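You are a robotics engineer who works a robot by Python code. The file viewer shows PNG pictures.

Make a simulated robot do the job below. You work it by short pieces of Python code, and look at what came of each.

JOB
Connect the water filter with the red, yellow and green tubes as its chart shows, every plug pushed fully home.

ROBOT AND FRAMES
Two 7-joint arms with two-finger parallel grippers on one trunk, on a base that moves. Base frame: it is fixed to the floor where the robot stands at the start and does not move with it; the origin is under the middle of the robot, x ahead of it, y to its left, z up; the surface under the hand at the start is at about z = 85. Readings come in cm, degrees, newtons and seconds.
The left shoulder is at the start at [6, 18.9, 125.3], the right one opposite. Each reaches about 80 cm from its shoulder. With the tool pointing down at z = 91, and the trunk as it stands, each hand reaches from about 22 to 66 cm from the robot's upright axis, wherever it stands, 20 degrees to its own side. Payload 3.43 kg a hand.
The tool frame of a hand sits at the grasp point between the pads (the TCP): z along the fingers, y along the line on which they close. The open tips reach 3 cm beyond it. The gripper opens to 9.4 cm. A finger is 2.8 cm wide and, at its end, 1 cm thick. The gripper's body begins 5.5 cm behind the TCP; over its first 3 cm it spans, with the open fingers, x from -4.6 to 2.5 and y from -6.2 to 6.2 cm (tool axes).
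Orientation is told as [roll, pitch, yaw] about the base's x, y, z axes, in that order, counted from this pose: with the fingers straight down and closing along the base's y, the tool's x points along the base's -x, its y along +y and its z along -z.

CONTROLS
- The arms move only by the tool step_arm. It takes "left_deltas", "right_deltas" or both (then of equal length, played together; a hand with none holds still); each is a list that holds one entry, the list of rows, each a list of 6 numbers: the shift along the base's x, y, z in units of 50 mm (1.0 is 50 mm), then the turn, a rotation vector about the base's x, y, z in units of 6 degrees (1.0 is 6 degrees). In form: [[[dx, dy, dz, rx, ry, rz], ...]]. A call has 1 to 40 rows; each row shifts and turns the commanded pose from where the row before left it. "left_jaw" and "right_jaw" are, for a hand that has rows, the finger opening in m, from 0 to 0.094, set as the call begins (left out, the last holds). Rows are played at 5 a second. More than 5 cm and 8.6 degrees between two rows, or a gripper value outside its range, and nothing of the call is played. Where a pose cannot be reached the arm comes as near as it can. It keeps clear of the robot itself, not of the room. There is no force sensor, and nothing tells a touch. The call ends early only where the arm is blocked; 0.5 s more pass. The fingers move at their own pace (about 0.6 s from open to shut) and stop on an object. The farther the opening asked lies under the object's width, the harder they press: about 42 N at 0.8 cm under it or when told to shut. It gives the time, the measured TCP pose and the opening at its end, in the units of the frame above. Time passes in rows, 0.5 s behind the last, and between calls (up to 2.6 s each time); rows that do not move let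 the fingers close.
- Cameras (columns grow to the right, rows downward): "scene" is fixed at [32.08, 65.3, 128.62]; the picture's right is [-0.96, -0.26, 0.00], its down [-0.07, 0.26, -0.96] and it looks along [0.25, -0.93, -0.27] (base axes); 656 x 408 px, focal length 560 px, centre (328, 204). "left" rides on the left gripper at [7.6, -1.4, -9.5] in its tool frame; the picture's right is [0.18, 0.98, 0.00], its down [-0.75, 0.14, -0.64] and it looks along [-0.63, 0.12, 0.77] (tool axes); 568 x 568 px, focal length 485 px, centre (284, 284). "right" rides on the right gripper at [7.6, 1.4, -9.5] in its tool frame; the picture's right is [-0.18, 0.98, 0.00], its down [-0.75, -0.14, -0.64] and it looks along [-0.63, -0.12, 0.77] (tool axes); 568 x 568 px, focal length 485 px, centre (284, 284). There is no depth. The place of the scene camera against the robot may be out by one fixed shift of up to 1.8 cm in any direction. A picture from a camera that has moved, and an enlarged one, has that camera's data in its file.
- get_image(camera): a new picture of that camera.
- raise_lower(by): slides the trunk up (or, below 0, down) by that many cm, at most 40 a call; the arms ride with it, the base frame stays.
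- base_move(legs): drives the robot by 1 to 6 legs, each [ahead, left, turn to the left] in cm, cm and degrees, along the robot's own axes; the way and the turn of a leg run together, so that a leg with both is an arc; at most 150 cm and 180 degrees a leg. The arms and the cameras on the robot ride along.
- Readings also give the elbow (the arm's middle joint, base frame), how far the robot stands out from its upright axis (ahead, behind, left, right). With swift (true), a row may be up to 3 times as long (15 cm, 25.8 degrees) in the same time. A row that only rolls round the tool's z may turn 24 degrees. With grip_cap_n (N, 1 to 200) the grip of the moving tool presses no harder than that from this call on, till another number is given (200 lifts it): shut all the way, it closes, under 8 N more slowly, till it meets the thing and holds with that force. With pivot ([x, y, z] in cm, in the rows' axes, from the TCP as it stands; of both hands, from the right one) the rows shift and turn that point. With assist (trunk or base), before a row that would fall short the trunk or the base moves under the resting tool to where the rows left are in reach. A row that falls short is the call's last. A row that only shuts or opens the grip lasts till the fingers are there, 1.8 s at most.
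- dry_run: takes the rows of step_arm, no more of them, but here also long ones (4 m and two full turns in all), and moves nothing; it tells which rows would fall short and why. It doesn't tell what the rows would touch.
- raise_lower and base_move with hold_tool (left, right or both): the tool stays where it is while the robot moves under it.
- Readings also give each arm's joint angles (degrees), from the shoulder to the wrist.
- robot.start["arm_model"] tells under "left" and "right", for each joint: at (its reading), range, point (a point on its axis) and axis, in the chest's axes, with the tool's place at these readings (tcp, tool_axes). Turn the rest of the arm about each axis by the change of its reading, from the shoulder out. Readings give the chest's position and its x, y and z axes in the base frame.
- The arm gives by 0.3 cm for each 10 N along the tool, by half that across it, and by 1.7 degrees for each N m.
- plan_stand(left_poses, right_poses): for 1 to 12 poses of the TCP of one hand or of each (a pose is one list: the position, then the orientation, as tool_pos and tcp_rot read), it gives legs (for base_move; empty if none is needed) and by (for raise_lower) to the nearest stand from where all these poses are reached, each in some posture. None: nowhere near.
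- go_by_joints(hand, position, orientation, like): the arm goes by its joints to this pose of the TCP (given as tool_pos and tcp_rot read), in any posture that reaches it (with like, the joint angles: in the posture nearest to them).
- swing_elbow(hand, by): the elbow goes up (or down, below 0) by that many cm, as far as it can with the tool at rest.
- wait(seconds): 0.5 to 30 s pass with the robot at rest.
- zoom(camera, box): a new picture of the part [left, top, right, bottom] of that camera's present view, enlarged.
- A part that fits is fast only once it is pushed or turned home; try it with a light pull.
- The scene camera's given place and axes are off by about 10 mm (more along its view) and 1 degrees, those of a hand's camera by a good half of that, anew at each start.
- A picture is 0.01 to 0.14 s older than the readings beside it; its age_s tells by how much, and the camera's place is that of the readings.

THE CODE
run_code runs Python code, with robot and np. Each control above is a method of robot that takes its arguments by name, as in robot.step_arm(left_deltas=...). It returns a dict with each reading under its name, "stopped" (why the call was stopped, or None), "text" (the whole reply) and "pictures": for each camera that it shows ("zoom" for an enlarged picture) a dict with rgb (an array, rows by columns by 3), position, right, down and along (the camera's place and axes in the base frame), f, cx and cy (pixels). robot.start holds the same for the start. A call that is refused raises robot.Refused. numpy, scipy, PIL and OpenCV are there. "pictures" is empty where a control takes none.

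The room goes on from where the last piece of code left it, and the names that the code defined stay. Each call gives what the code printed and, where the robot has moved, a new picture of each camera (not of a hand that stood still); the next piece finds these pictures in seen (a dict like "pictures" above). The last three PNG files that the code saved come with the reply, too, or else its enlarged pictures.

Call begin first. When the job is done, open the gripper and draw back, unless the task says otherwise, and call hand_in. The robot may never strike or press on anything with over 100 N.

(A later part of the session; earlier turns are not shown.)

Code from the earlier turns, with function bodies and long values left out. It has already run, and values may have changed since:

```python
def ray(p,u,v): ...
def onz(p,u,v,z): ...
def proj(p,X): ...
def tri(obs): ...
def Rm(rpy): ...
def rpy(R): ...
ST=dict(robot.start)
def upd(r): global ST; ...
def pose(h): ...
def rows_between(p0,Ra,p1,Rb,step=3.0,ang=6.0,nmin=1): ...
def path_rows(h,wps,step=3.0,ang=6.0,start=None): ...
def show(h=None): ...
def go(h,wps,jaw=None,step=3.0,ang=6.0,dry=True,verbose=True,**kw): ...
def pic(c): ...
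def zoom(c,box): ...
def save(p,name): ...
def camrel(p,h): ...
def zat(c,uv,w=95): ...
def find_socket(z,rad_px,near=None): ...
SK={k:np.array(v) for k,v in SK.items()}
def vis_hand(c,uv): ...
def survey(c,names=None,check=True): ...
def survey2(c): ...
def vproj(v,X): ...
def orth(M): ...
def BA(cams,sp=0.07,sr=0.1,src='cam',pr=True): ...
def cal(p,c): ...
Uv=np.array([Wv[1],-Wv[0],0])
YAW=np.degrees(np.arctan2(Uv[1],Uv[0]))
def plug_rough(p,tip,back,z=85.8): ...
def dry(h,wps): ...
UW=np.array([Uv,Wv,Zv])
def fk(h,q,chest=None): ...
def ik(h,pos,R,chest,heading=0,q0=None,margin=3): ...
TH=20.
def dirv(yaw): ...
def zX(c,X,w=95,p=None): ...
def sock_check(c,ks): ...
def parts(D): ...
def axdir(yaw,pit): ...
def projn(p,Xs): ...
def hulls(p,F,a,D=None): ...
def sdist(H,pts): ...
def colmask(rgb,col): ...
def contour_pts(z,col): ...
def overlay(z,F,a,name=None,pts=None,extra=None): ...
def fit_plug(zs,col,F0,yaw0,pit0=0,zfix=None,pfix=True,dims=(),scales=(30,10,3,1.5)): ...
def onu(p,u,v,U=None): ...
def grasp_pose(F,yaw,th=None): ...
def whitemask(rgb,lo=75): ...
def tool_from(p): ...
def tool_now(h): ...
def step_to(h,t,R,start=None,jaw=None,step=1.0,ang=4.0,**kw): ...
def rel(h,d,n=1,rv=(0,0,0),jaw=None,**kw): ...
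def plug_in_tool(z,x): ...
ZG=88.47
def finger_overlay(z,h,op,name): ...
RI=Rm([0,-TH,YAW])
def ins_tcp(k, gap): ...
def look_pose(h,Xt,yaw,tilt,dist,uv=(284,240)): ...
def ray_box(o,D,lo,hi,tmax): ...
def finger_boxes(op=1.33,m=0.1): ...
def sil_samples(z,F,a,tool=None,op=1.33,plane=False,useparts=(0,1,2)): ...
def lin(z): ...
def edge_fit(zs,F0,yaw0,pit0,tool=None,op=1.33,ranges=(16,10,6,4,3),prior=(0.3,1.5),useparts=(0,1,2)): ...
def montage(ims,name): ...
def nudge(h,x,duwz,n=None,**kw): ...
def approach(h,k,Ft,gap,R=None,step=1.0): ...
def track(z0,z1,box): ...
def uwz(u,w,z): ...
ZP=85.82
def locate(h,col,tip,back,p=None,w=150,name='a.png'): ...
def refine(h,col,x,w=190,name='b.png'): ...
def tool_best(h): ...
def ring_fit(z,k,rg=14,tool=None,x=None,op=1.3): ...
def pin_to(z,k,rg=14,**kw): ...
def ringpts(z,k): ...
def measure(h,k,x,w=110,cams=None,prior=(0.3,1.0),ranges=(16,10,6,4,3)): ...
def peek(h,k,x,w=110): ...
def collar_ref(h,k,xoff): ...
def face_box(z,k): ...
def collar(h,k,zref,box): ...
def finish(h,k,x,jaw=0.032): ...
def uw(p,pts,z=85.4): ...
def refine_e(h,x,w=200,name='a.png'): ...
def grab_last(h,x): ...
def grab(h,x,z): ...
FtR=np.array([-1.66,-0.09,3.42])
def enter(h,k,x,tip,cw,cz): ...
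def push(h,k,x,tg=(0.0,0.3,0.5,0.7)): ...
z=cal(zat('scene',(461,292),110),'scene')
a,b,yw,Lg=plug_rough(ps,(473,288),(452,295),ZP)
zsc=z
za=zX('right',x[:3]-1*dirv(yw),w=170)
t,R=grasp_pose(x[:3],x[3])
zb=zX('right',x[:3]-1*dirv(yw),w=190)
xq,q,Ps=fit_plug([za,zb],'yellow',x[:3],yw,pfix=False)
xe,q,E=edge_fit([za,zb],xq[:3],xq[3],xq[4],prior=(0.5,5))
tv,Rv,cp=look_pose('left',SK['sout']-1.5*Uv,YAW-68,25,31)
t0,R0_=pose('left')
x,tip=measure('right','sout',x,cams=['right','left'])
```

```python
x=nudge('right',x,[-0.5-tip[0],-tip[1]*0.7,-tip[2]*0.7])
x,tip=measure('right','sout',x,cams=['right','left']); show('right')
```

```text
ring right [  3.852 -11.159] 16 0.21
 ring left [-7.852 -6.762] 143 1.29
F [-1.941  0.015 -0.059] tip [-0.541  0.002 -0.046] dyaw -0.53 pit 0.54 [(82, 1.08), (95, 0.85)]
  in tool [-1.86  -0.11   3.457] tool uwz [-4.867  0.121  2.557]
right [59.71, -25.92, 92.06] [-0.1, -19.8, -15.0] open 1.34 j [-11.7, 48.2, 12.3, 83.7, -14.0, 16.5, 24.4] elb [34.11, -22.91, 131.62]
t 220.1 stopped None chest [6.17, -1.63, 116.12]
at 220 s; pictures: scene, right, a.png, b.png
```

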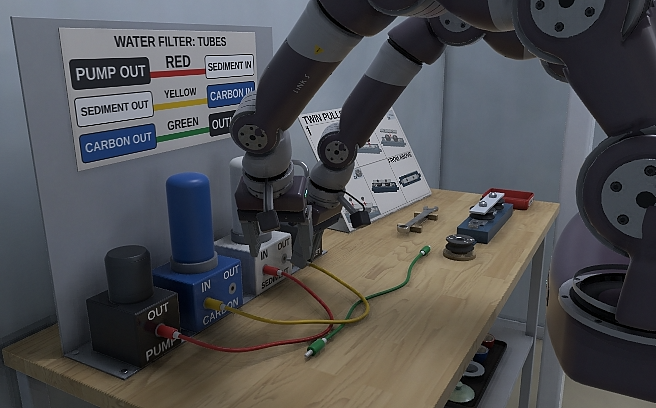

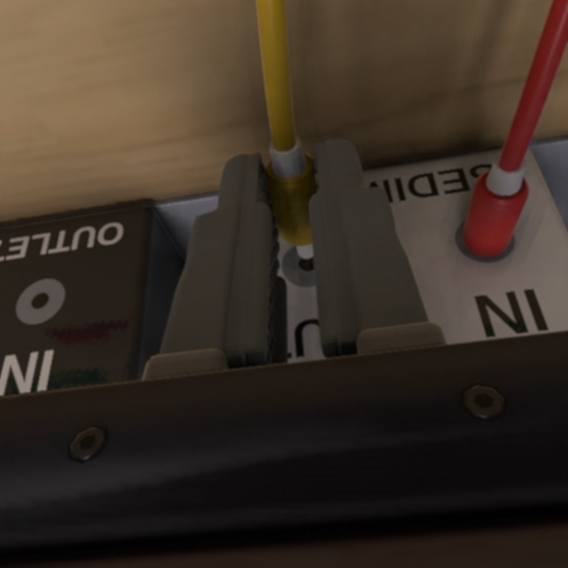

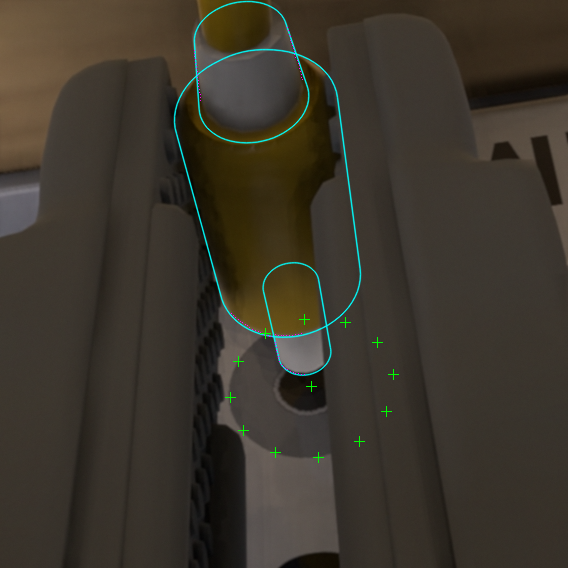

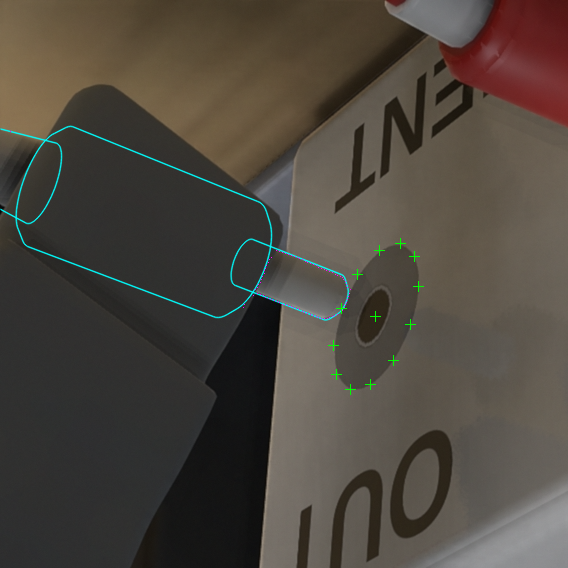

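```python
x=enter('right','sout',x,tip,0.005,0.025)
```

```text
tool uwz cam [-3.857  0.109  2.534] read [-3.713  0.037  2.617] [ -0.126 -19.844 -15.143] open 1.34 cmd F [-0.98   0.02  -0.034]
at 221 s; pictures: scene, right, a.png, b.png
```

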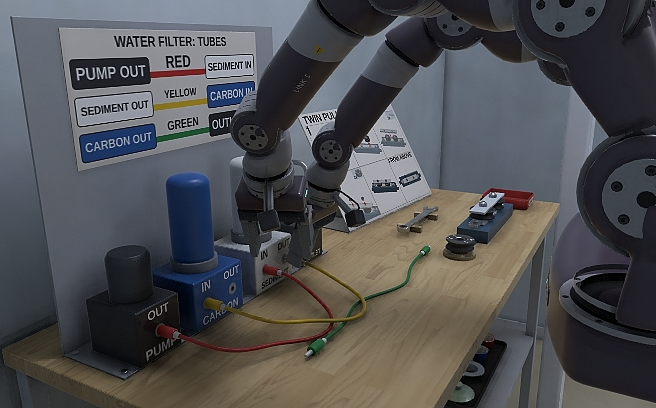

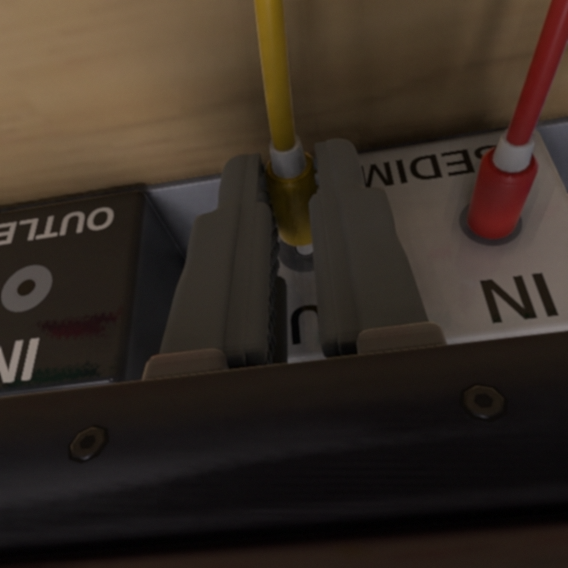

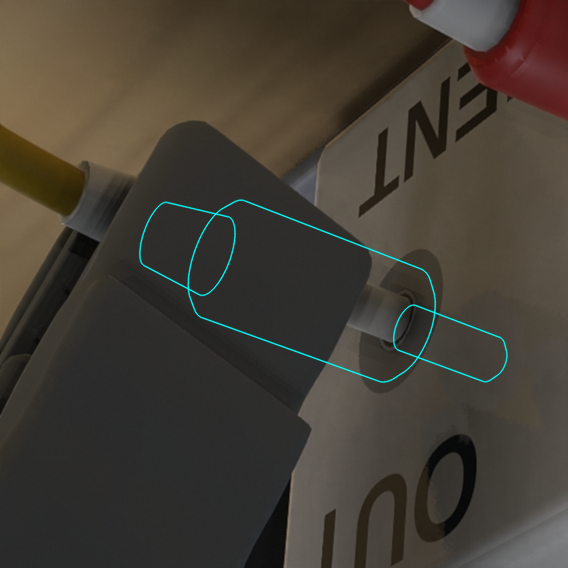

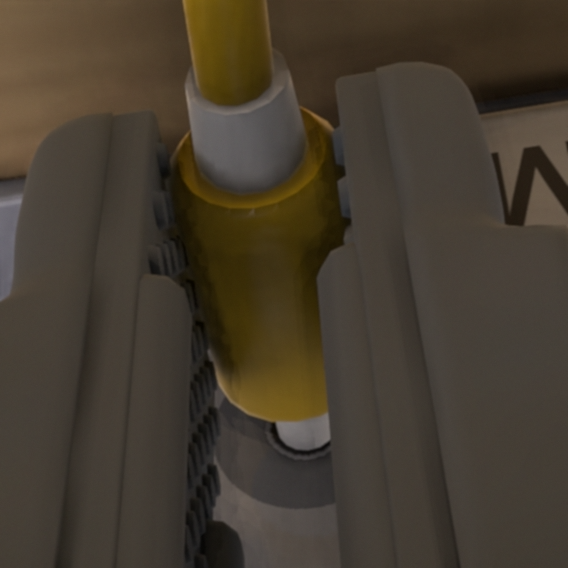

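```python
x=push('right','sout',x)
```

```text
cmd F 0.00 collar [49.8 18.8] 0.93 face [ 3.8 -0.2] 0.98 net 0.637
cmd F 0.30 collar [79.7 26.8] 0.9 face [ 0.7 -4.2] 0.99 net 1.086
cmd F 0.50 collar [82.8 27.6] 0.89 face [ 2.8 -5.4] 0.99 net 1.107
cmd F 0.70 collar [84.8 28.6] 0.89 face [ 4.8 -5.4] 0.99 net 1.112
tool uwz cam [-2.734  0.161  2.617] read [-2.693 -0.061  2.717] [  0.011 -18.986 -15.072] open 1.34 cmd F [ 0.7    0.02  -0.034]
at 225 s; pictures: scene, right, a.png, b.png
```

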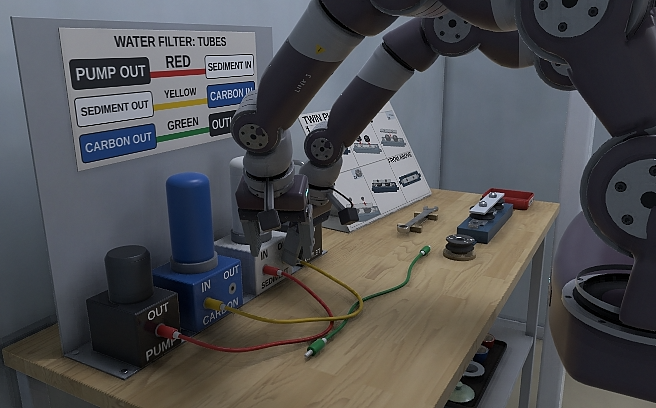

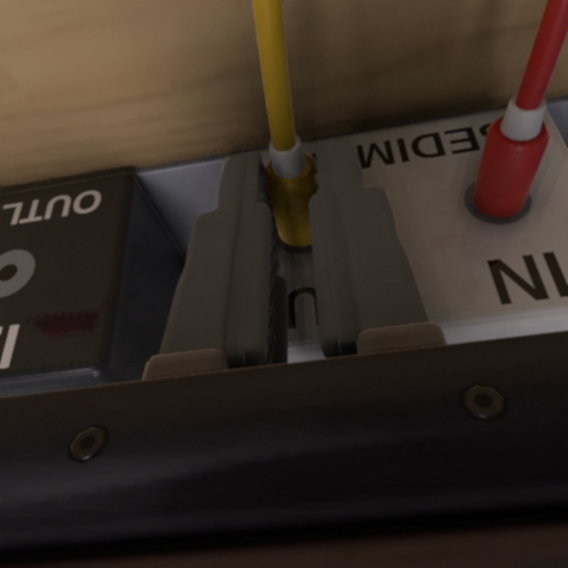

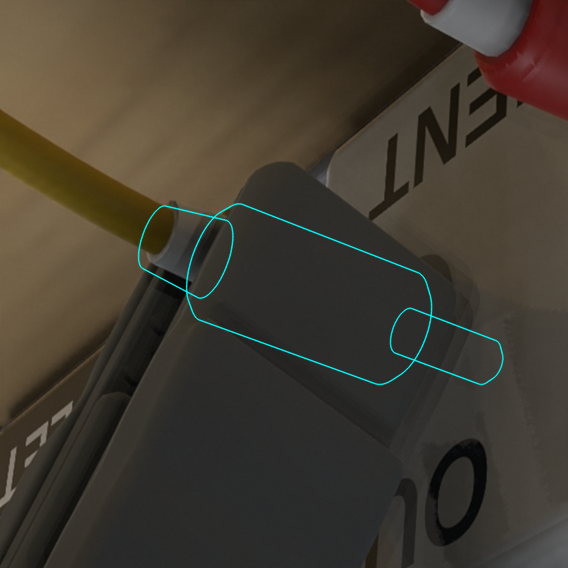

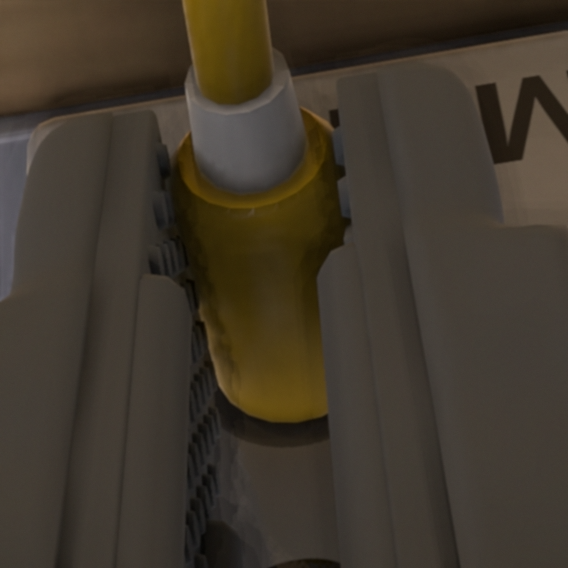

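```python
finish('right','sout',x)
go('left',[(uwz(55,10,106),[0,-15,YAW-40]),(uwz(46,16,108),[0,-5,YAW-10]),(uwz(46,30,108),[0,-10,YAW])])
go('right',[(uwz(56,-10,104),RI),(uwz(44,0,106),[0,-3,YAW])],jaw=0.094)
```

```text
cmd F -0.10 collar [-11.   -3.8] 0.99 face [-9.   0.2] 0.98 net -0.042
cmd F 0.60 collar [ 1.2 -0.8] 0.99 face [1.2 1.2] 0.99 net -0.009
cmd F 0.20 collar [-7.1 -2. ] 0.98 face [-6.1  0. ] 1.0 net -0.021
right [59.99, -26.02, 97.18] [0.2, -20.0, -15.3] open 3.25 j [-11.6, 43.1, 10.2, 84.8, -10.1, 22.4, 20.6] elb [32.07, -23.0, 134.31]
t 230.7 stopped None chest [6.14, -1.65, 116.14]
 ring left [-0.7   -1.682] 88 0.68
left [52.35, 16.97, 107.94] [0.0, -9.7, -15.0] open 7.02 j [20.1, -2.3, 31.8, 103.3, 5.6, 38.2, -24.3] elb [26.76, 16.3, 144.31]
t 234.9 stopped None chest [6.02, -1.57, 116.08]
right [42.55, -11.46, 106.01] [-0.2, -3.0, -14.9] open 9.34 j [-31.4, 16.4, 11.4, 108.6, -2.6, 41.1, 33.1] elb [20.87, -17.29, 143.71]
t 237.7 stopped None chest [6.01, -1.51, 116.04]
at 238 s; pictures: scene, right, left, a.png, b.png
```

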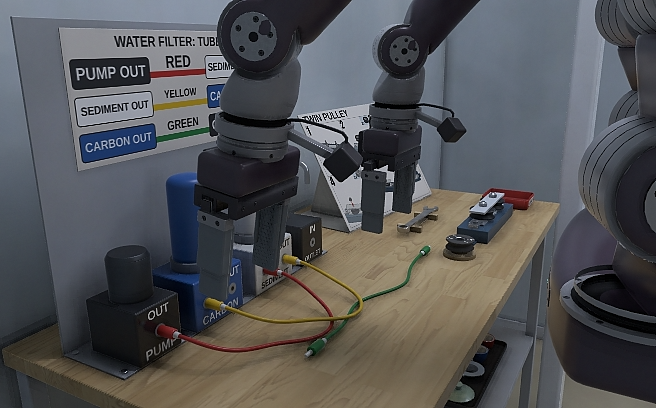

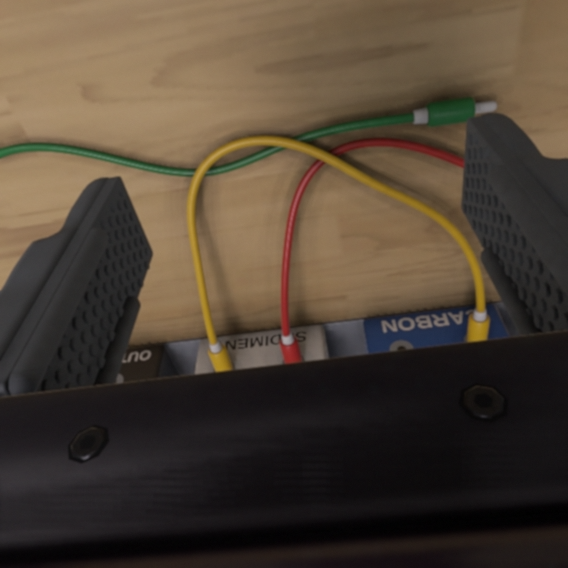

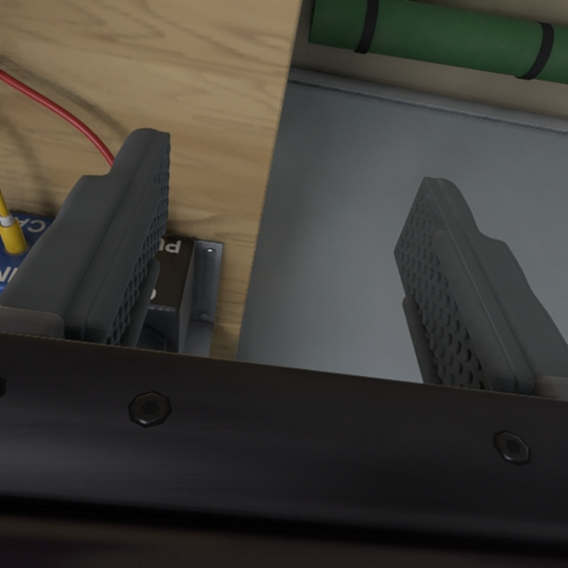

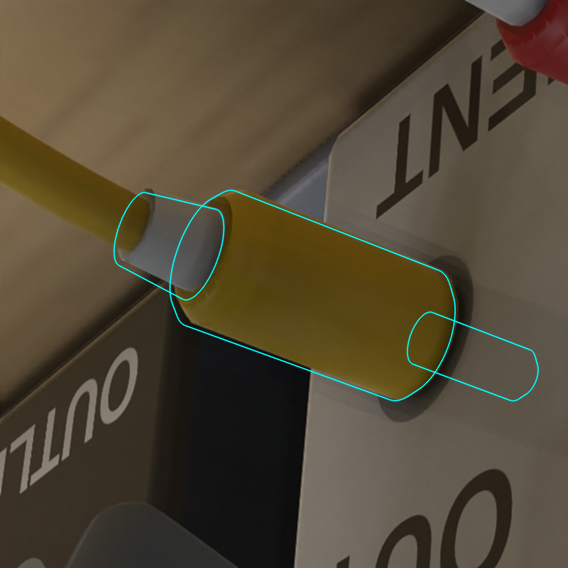

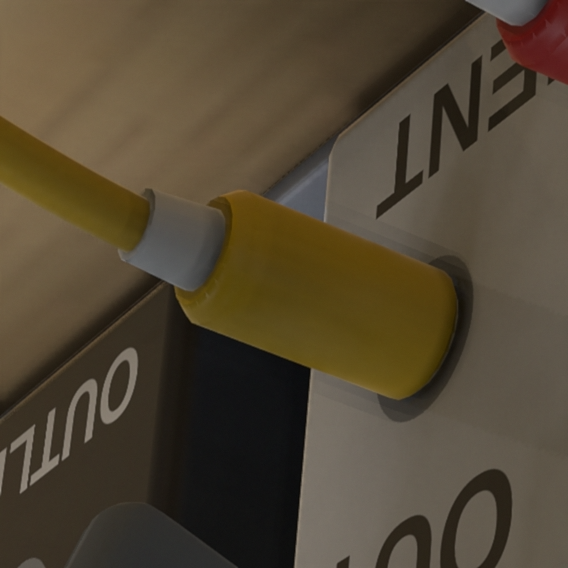

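```python
p1=cal(seen['right'],'right')
x,z=locate('right','green',(497,106),(415,117),p=p1,w=170); zg1=z
print('red on table plane',uw(p1,[(340,150),(380,142),(420,148),(460,161)]))
t,R=grasp_pose(x[:3],x[3])
go('left',[(uwz(48,38,108),[0,-10,YAW])])
go('right',[(t+[0,0,12],R),(t+[0,0,4.5],R)],jaw=0.026)
```

```text
plug [52.032 -3.06  85.819 73.224  0.003] uwz [51.038 10.571 85.819] [(298, 0.99)]
red on table plane [[52.6, 2.2], [52.5, 4.9], [53.4, 7.5], [54.8, 10.2]]
left [56.33, 24.39, 108.01] [-0.2, -10.2, -15.1] open 7.02 j [30.8, 7.5, 29.1, 92.4, 7.8, 42.7, -36.2] elb [29.99, 18.98, 142.54]
t 238.9 stopped None chest [6.03, -1.49, 116.04]
right [51.15, -5.79, 92.86] [0.6, -19.8, 73.0] open 2.63 j [-26.9, 39.6, 20.7, 86.7, 38.7, 28.9, -94.8] elb [31.8, -16.17, 133.1]
t 242.9 stopped None chest [6.14, -1.51, 115.96]
at 243 s; pictures: scene, right, left, a.png
```

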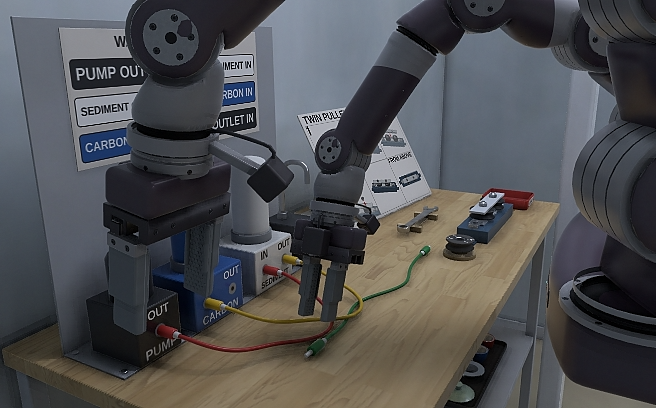

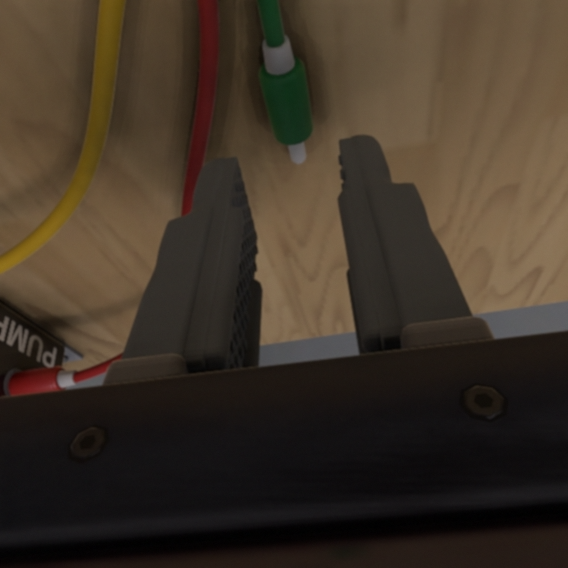

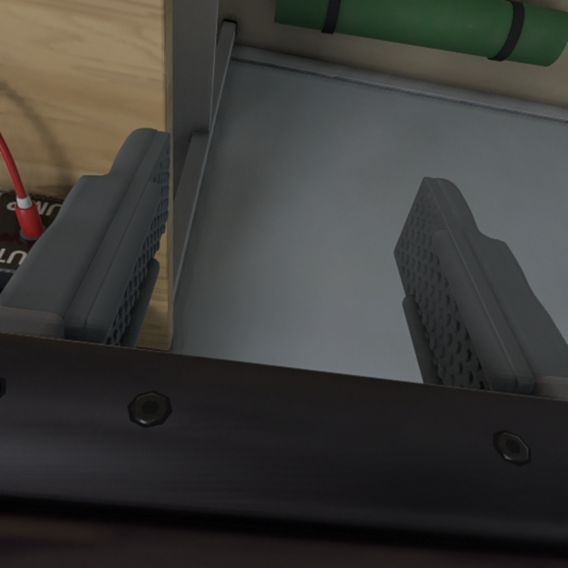

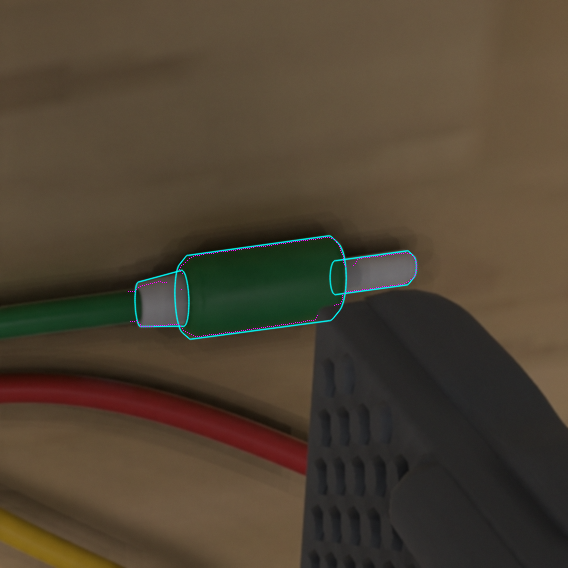

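```python
x2,z=refine_e('right',x,w=200); 
x=np.r_[(x[:3]+x2[:3]*2)/3,(x[3]+x2[3]*2)/3,0]
t,R=grasp_pose(x[:3],x[3]); ts,Rs=tool_from(z); ts[2]=(ts[2]+pose('right')[0][2])/2
step_to('right',t+[0,0,1.4]-0.1*Uv,R,start=(ts,Rs),jaw=0.022); show('right')
x2,z=refine_e('right',x,w=260); print(plug_in_tool(z,x2))
```

```text
plug [51.836 -3.128 85.82  73.644 -0.163] uwz [50.867 10.454 85.82 ] [(252, 0.44)]
right [51.27, -5.48, 89.98] [0.1, -20.0, 73.2] open 2.25 j [-27.2, 43.2, 22.4, 84.6, 43.0, 26.2, -99.5] elb [32.94, -15.79, 130.93]
t 243.9 stopped None chest [6.05, -1.45, 116.04]
plug [51.905 -3.229 85.82  73.506 -0.4  ] uwz [50.96  10.375 85.82 ] [(193, 0.41)]
(array([-0.958, -0.01 ,  4.754]), array([-0.937,  0.008,  0.35 ]))
at 244 s; pictures: scene, right, a.png
```

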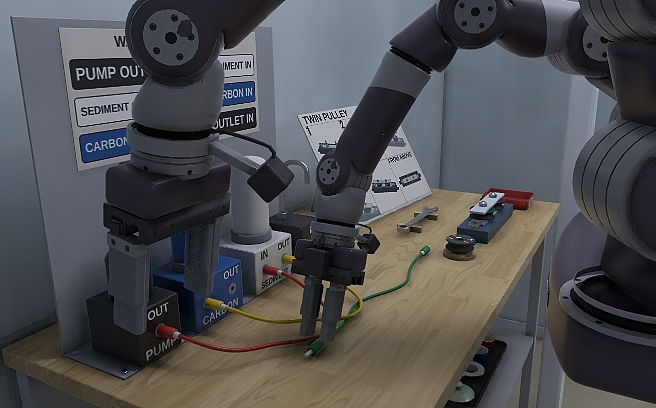

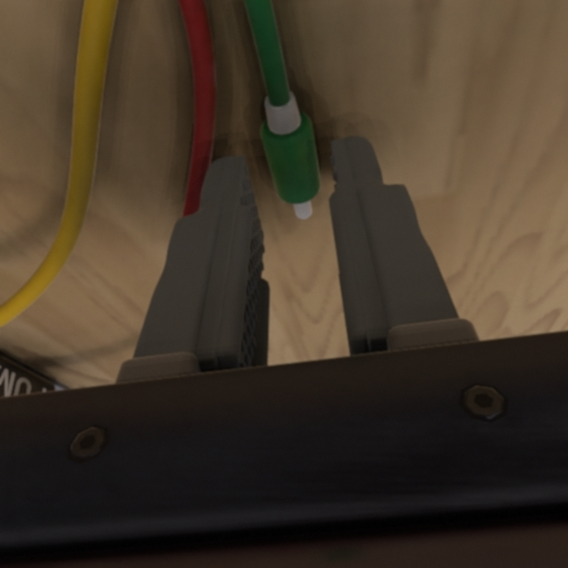

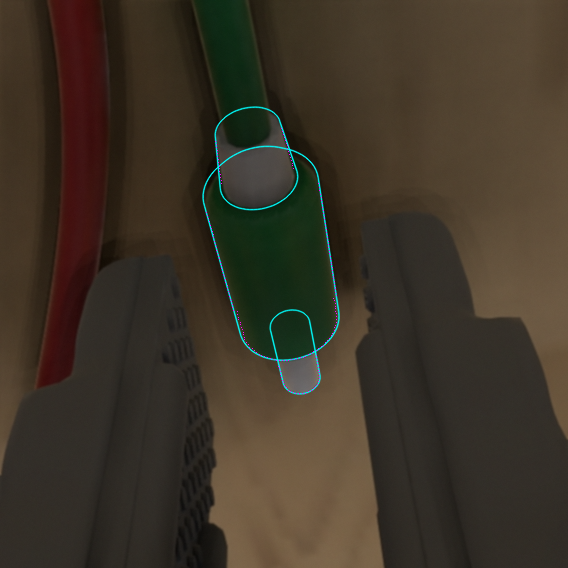

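```python
zt=(tool_from(z)[0][2]+pose('right')[0][2])/2
rel('right',-0.12*dirv(x[3])+[0,0,ZG-zt],n=4); show('right'); save(pic('right'),'a.png')
rel('right',[0,0,0],n=3,jaw=0.0); show('right')
t,R=tool_now('right'); save(zX('right',t+R@np.array([-0.2,0,3.0]),w=150),'b.png')
if 1.1<ST['right_opening']<1.5:
    rel('right',uwz(-0.5,0,0.7),n=2)
    t0,Rg=tool_now('right')
    go('right',[(t0+uwz(-8,0,0),[0,-TH,x[3]+15])],step=1.0)
```

```text
right [51.15, -5.63, 88.44] [0.2, -20.1, 73.1] open 2.25 j [-27.0, 44.6, 23.8, 83.2, 45.1, 25.1, -101.9] elb [33.48, -15.84, 130.05]
t 245.2 stopped None chest [6.03, -1.44, 116.04]
right [51.18, -5.6, 88.44] [0.1, -20.0, 73.6] open 1.35 j [-27.0, 44.8, 23.6, 83.0, 44.6, 25.5, -101.8] elb [33.4, -15.66, 130.1]
t 246.1 stopped None chest [6.03, -1.45, 116.04]
right [42.8, -3.71, 89.06] [-0.2, -20.3, 88.3] open 1.35 j [-31.6, 32.8, 34.0, 92.9, 56.1, 23.2, -124.5] elb [30.58, -14.45, 132.82]
t 248.8 stopped None chest [6.03, -1.49, 116.23]
at 249 s; pictures: scene, right, a.png, b.png
```

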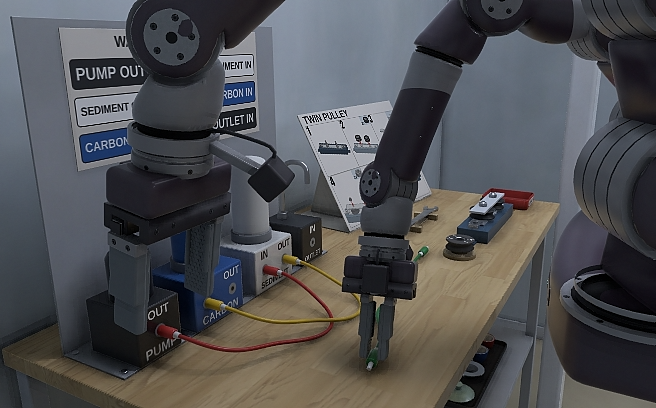

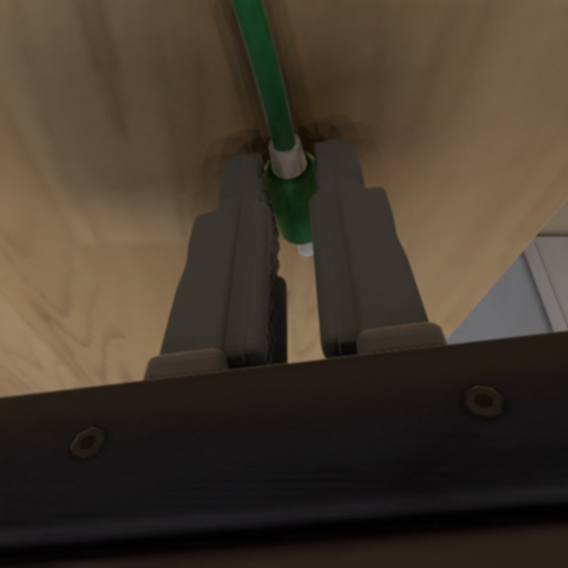

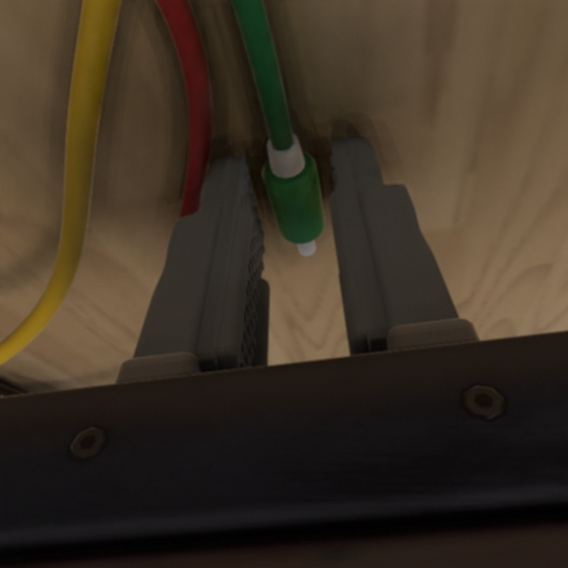

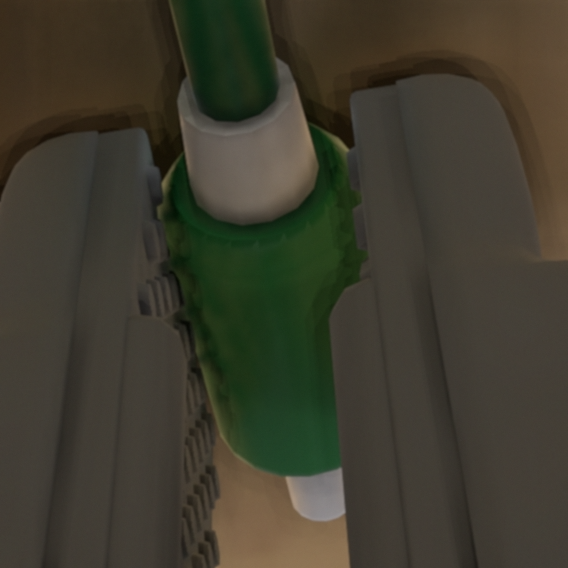

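```python
t0,Rg=tool_now('right')
go('right',[(t0+uwz(0,0,9),[0,-TH,YAW+85])],step=1.2)
tv,Rv,cp=look_pose('left',uwz(51,-6,87),YAW-110,15,42,uv=(284,200)); print(UW@tv,UW@cp)
save(cal(zat('scene',(345,305),170),'scene'),'a.png')
```

```text
right [42.95, -3.55, 98.24] [0.1, -19.9, 70.0] open 1.35 j [-33.3, 22.0, 22.8, 107.1, 46.1, 21.7, -93.9] elb [25.11, -15.16, 139.85]
t 250.9 stopped None chest [6.04, -1.48, 116.23]
[ 55.893  13.726 109.129] [ 57.653  22.992 116.652]
at 251 s; pictures: scene, right, a.png
```

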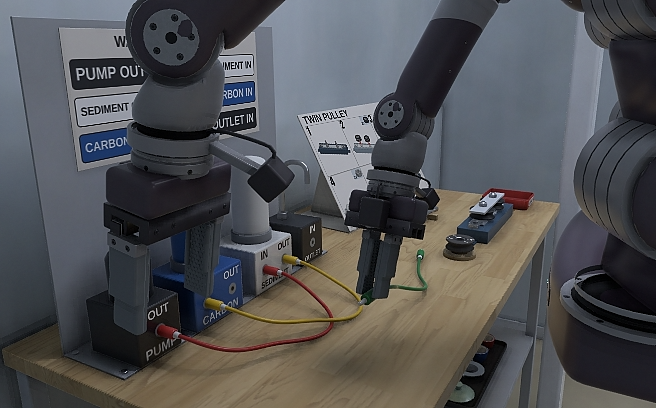

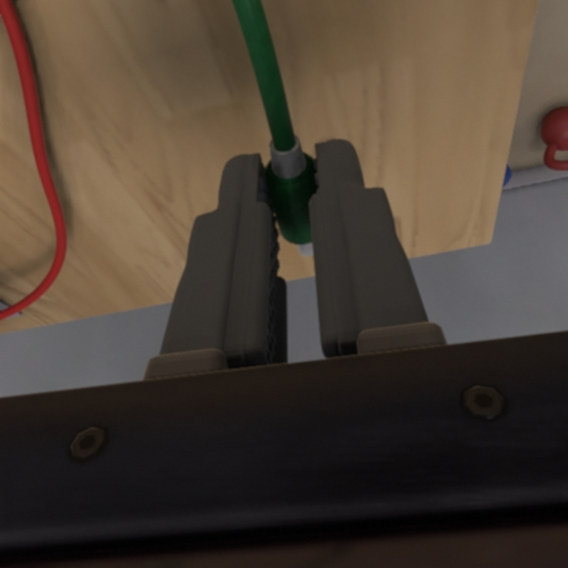

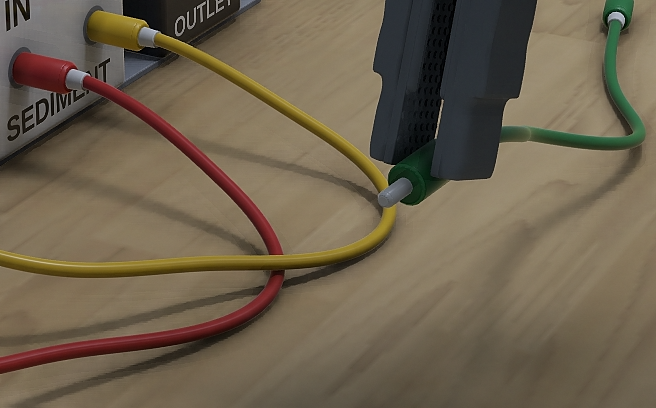

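```python
go('right',[(uwz(54,6,98),[0,-TH,YAW+35]),(ins_tcp('cout',2.6)+[0,0,3],RI),(ins_tcp('cout',2.2),RI)],step=1.2,ang=4.5)
tv,Rv,cp=look_pose('left',SK['cout']-1.5*Uv,YAW-68,25,31)
r=go('left',[(tv+uwz(-2,3,6),Rv),(tv,Rv)],jaw=0.07)
x=approach('right','cout',FtR,1.8)
x,tip=measure('right','cout',x,cams=['right','left'])
```

```text
right [62.06, -11.28, 92.2] [-0.5, -19.9, -15.0] open 1.35 j [-29.1, 58.8, 1.9, 76.8, -22.6, 26.8, 48.1] elb [34.96, -14.21, 129.29]
t 255.9 stopped None chest [6.25, -1.48, 116.22]
left [63.18, 3.19, 99.57] [0.2, -24.6, -83.1] open 7.02 j [10.8, 28.8, 33.6, 71.1, 34.2, 46.6, -102.8] elb [39.72, 13.64, 134.41]
t 259.3 stopped None chest [6.18, -1.4, 116.02]
right [62.43, -11.03, 92.04] [-0.4, -20.2, -15.0] open 1.35 j [-29.3, 59.1, 2.0, 76.5, -23.2, 26.6, 48.8] elb [34.99, -14.25, 129.35]
t 259.9 stopped None chest [6.16, -1.37, 116.02]
 ring right [6.672 8.163] 19 0.01
 ring left [-3.428 -8.602] 160 0.51
F [-3.202  0.146 -0.172] tip [-1.802  0.145 -0.195] dyaw -0.02 pit -0.94 [(82, 0.49), (67, 0.51)]
  in tool [-1.578 -0.08   3.554] tool uwz [-5.916  0.248  2.612]
at 260 s; pictures: scene, right, left, a.png, b.png
```

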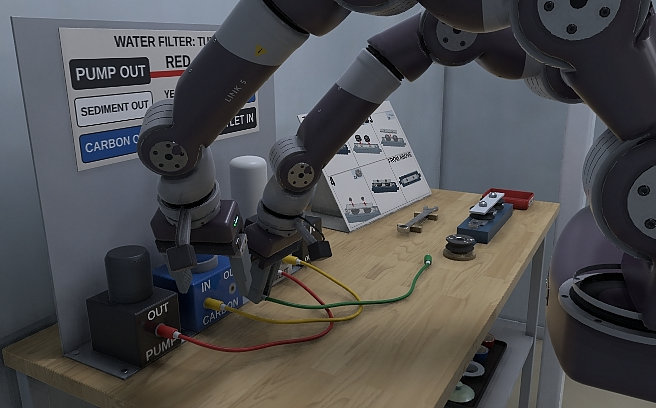

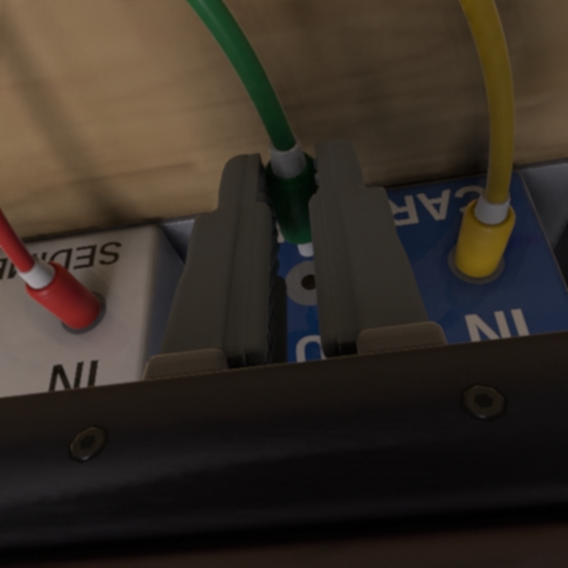

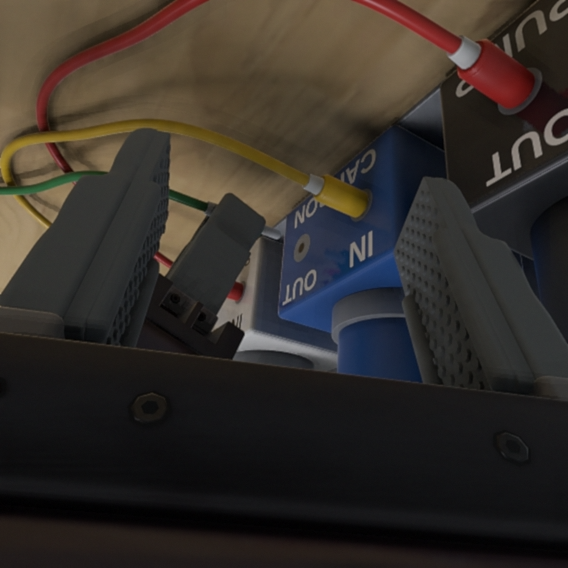

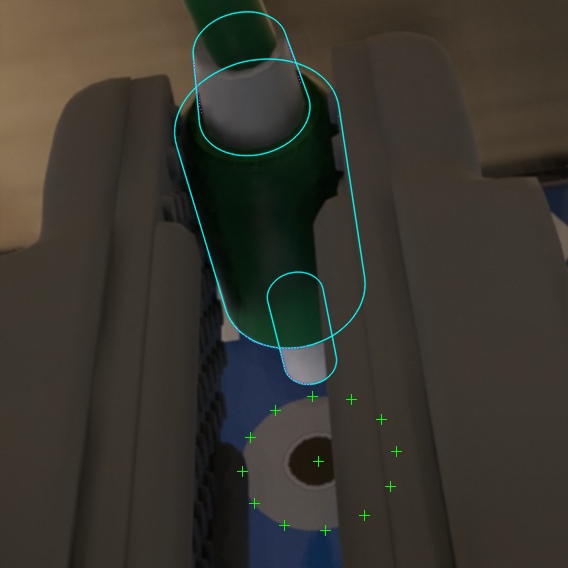

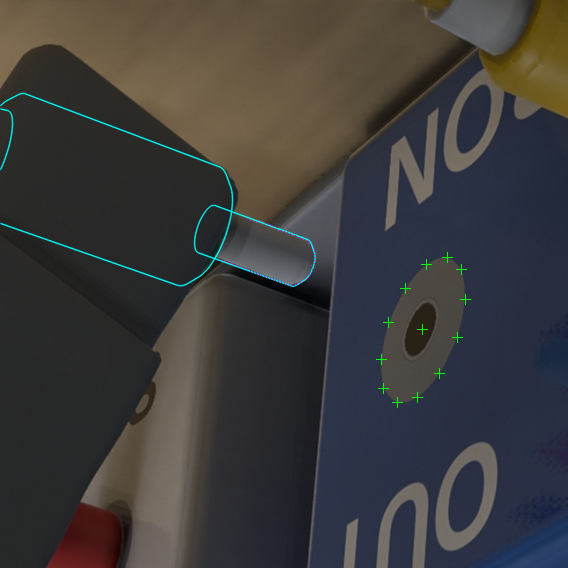

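```python
x=nudge('right',x,[-0.5-tip[0],-tip[1]*0.85,-tip[2]*0.85])
x,tip=measure('right','cout',x,cams=['right','left']); show('right')
```

```text
ring right [3.723 2.946] 26 0.01
 ring left [-3.736 -8.269] 144 0.53
F [-1.937  0.02  -0.017] tip [-0.537  0.021 -0.029] dyaw 0.02 pit -0.51 [(82, 0.51), (71, 0.04)]
  in tool [-1.66  -0.053  3.547] tool uwz [-4.725  0.102  2.732]
right [63.45, -11.45, 92.11] [-0.4, -20.1, -15.1] open 1.35 j [-28.4, 61.0, 0.7, 73.4, -21.0, 28.5, 45.6] elb [35.36, -14.19, 128.29]
t 261.4 stopped None chest [6.17, -1.39, 116.02]
at 262 s; pictures: scene, right, a.png, b.png
```

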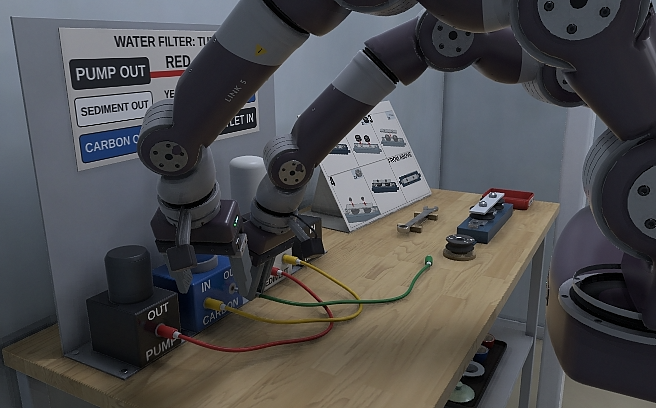

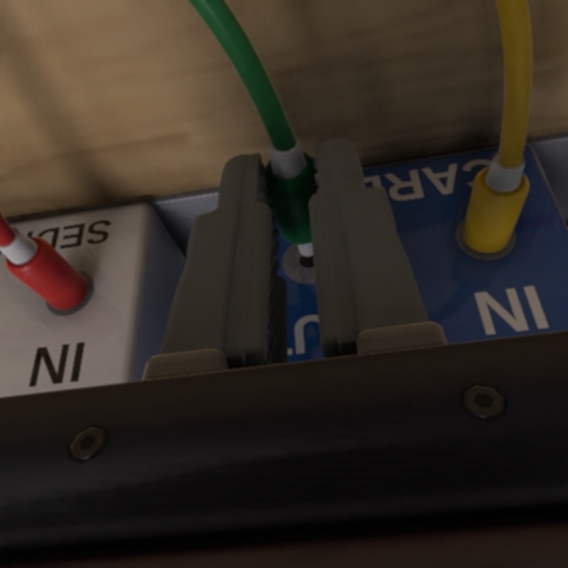

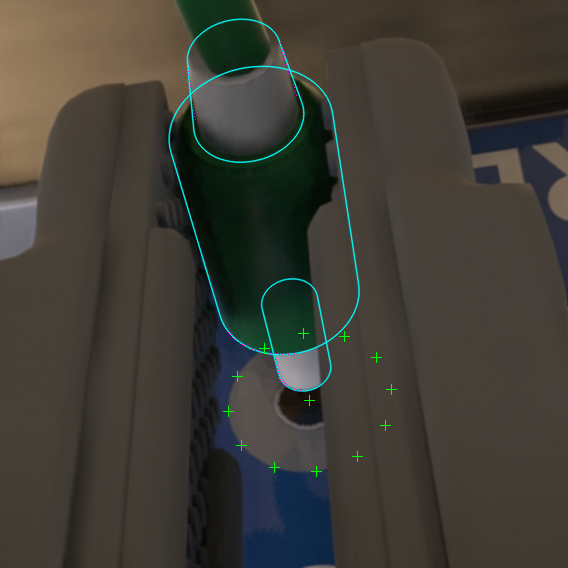

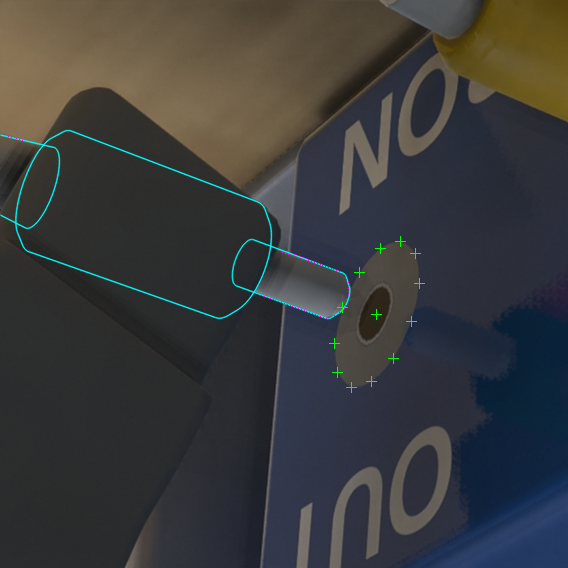

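```python
x=enter('right','cout',x,tip,-0.02,0.028)
```

```text
tool uwz cam [-3.788  0.064  2.709] read [-3.832 -0.02   2.661] [ -0.444 -20.092 -15.079] open 1.35 cmd F [-0.98   0.     0.011]
at 264 s; pictures: scene, right, a.png, b.png
```

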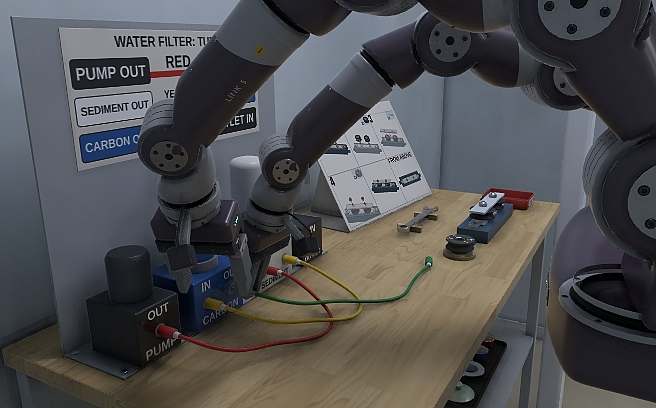

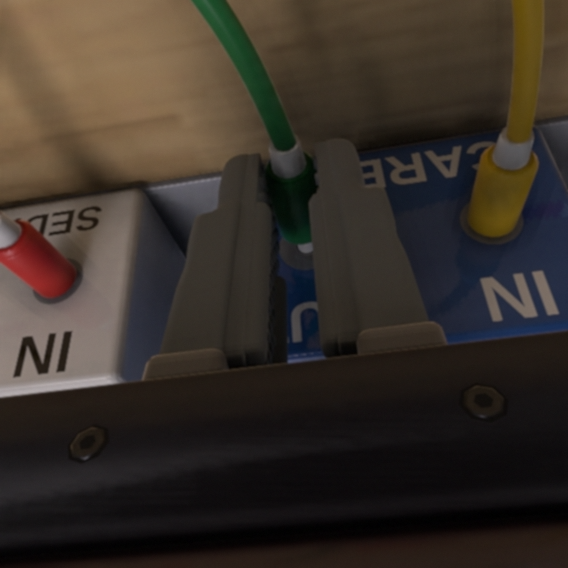

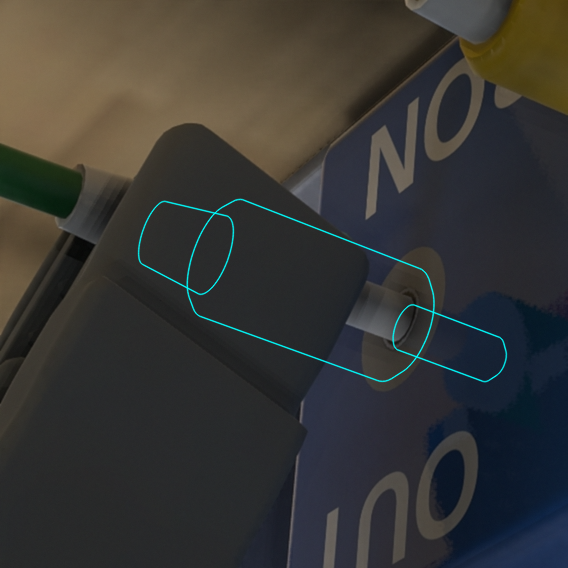

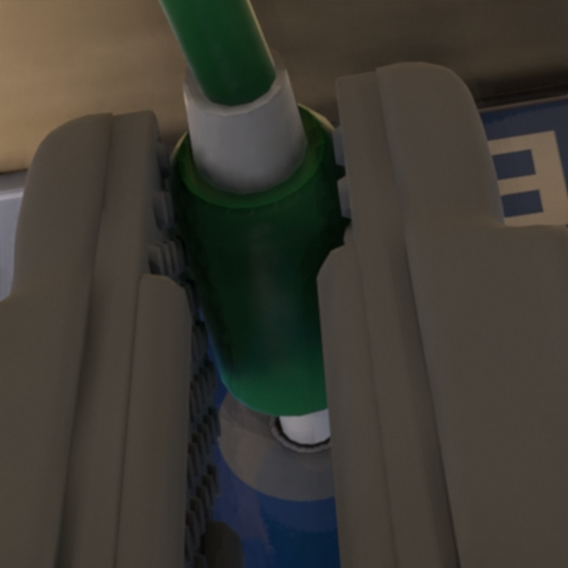

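```python
x=push('right','cout',x)
```

```text
cmd F 0.00 collar [54.  17.6] 0.96 face [ 5.  -2.4] 0.99 net 0.675
cmd F 0.30 collar [84.8 29.6] 0.94 face [ 3.8 -1.4] 0.99 net 1.107
cmd F 0.50 collar [88.  28.6] 0.94 face [ 6.  -2.4] 0.99 net 1.119
cmd F 0.70 collar [89.  29.6] 0.93 face [ 7.  -2.4] 1.0 net 1.123
tool uwz cam [-2.84   0.145  2.669] read [-2.747  0.024  2.671] [ -0.614 -19.456 -15.017] open 1.35 cmd F [0.7   0.    0.011]
at 268 s; pictures: scene, right, a.png, b.png
```

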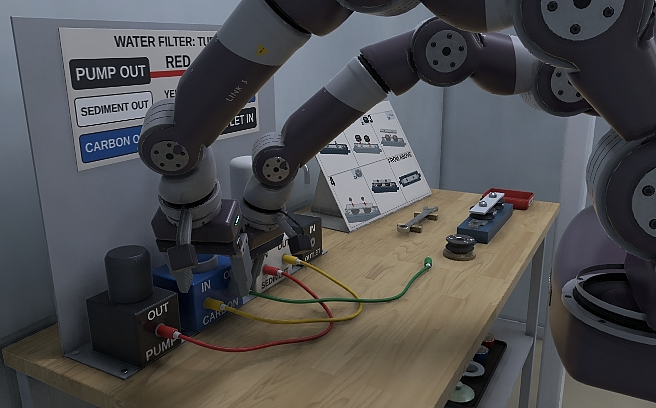

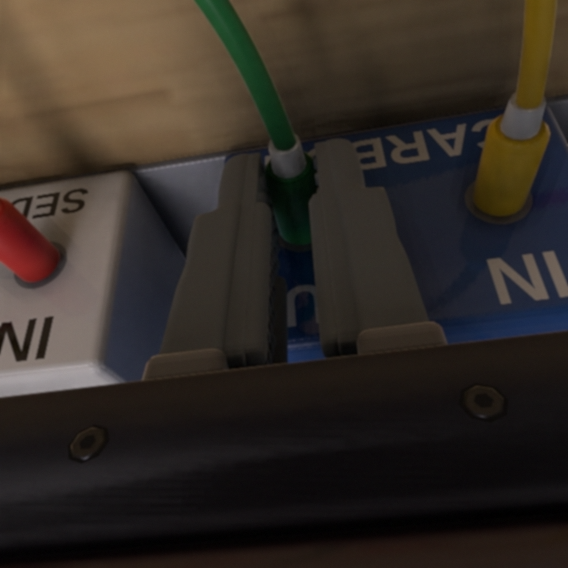

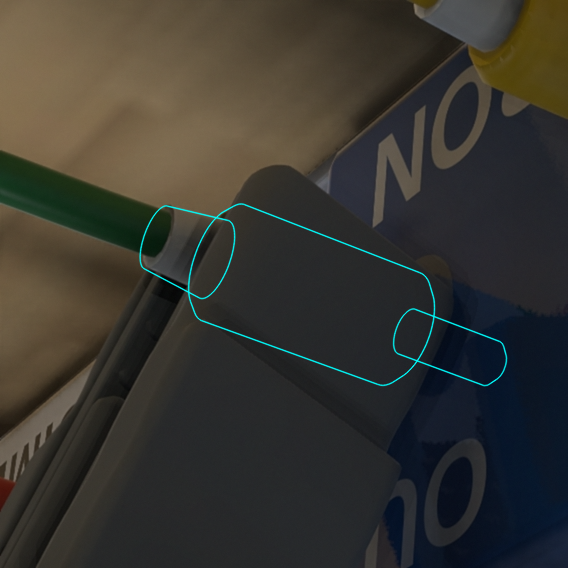

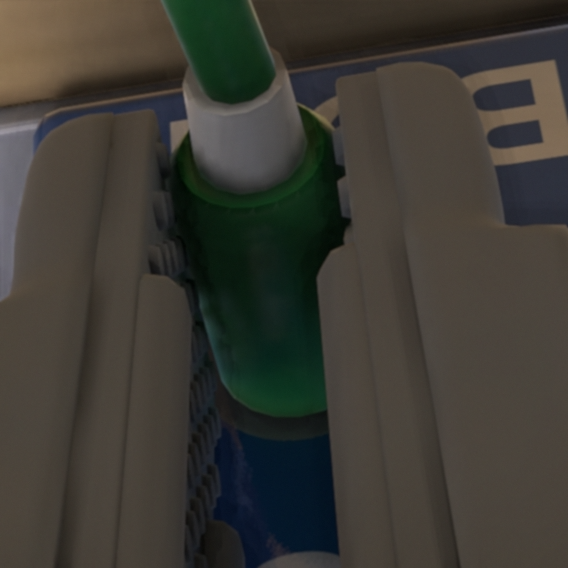

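```python
finish('right','cout',x)
ps=cal(pic('scene'),'scene')
a,b,yw,Lg=plug_rough(ps,(429,256),(428,269),ZP); print(UW@a,UW@b,yw,Lg)
tv,Rv,cp=look_pose('right',(a+b)/2,YAW-25,8,26,uv=(290,130)); print(UW@tv,UW@cp)
go('right',[(uwz(56,0,104),RI),(tv+[0,0,3],Rv),(tv,Rv)],jaw=0.04)
```

```text
cmd F -0.10 collar [-14.2   1.9] 0.97 face [-11.2   3.9] 0.99 net -0.045
cmd F 0.60 collar [0.5 1. ] 0.99 face [0.5 0. ] 1.0 net 0.005
cmd F 0.20 collar [-9.  3.] 0.97 face [-7.  3.] 0.99 net -0.024
right [63.96, -11.69, 97.35] [-0.3, -20.1, -15.1] open 3.27 j [-28.2, 56.5, -0.8, 73.5, -17.3, 34.2, 41.3] elb [34.33, -14.87, 131.22]
t 272.5 stopped None chest [6.17, -1.58, 116.16]
 ring left [-7.262 -1.587] 88 0.81
[ 49.424 -33.339  85.82 ] [ 47.226 -26.713  85.82 ] -86.71263216885444 6.98091656291315
[ 44.067 -27.489  99.886] [ 37.179 -23.399 108.356]
right [35.26, -38.0, 99.99] [0.2, -8.1, -39.8] open 4.04 j [14.5, 17.2, 13.3, 125.6, -4.5, 15.9, 14.5] elb [20.29, -29.17, 143.73]
t 276.6 stopped None chest [6.06, -1.68, 116.54]
at 277 s; pictures: scene, right, a.png, b.png
```

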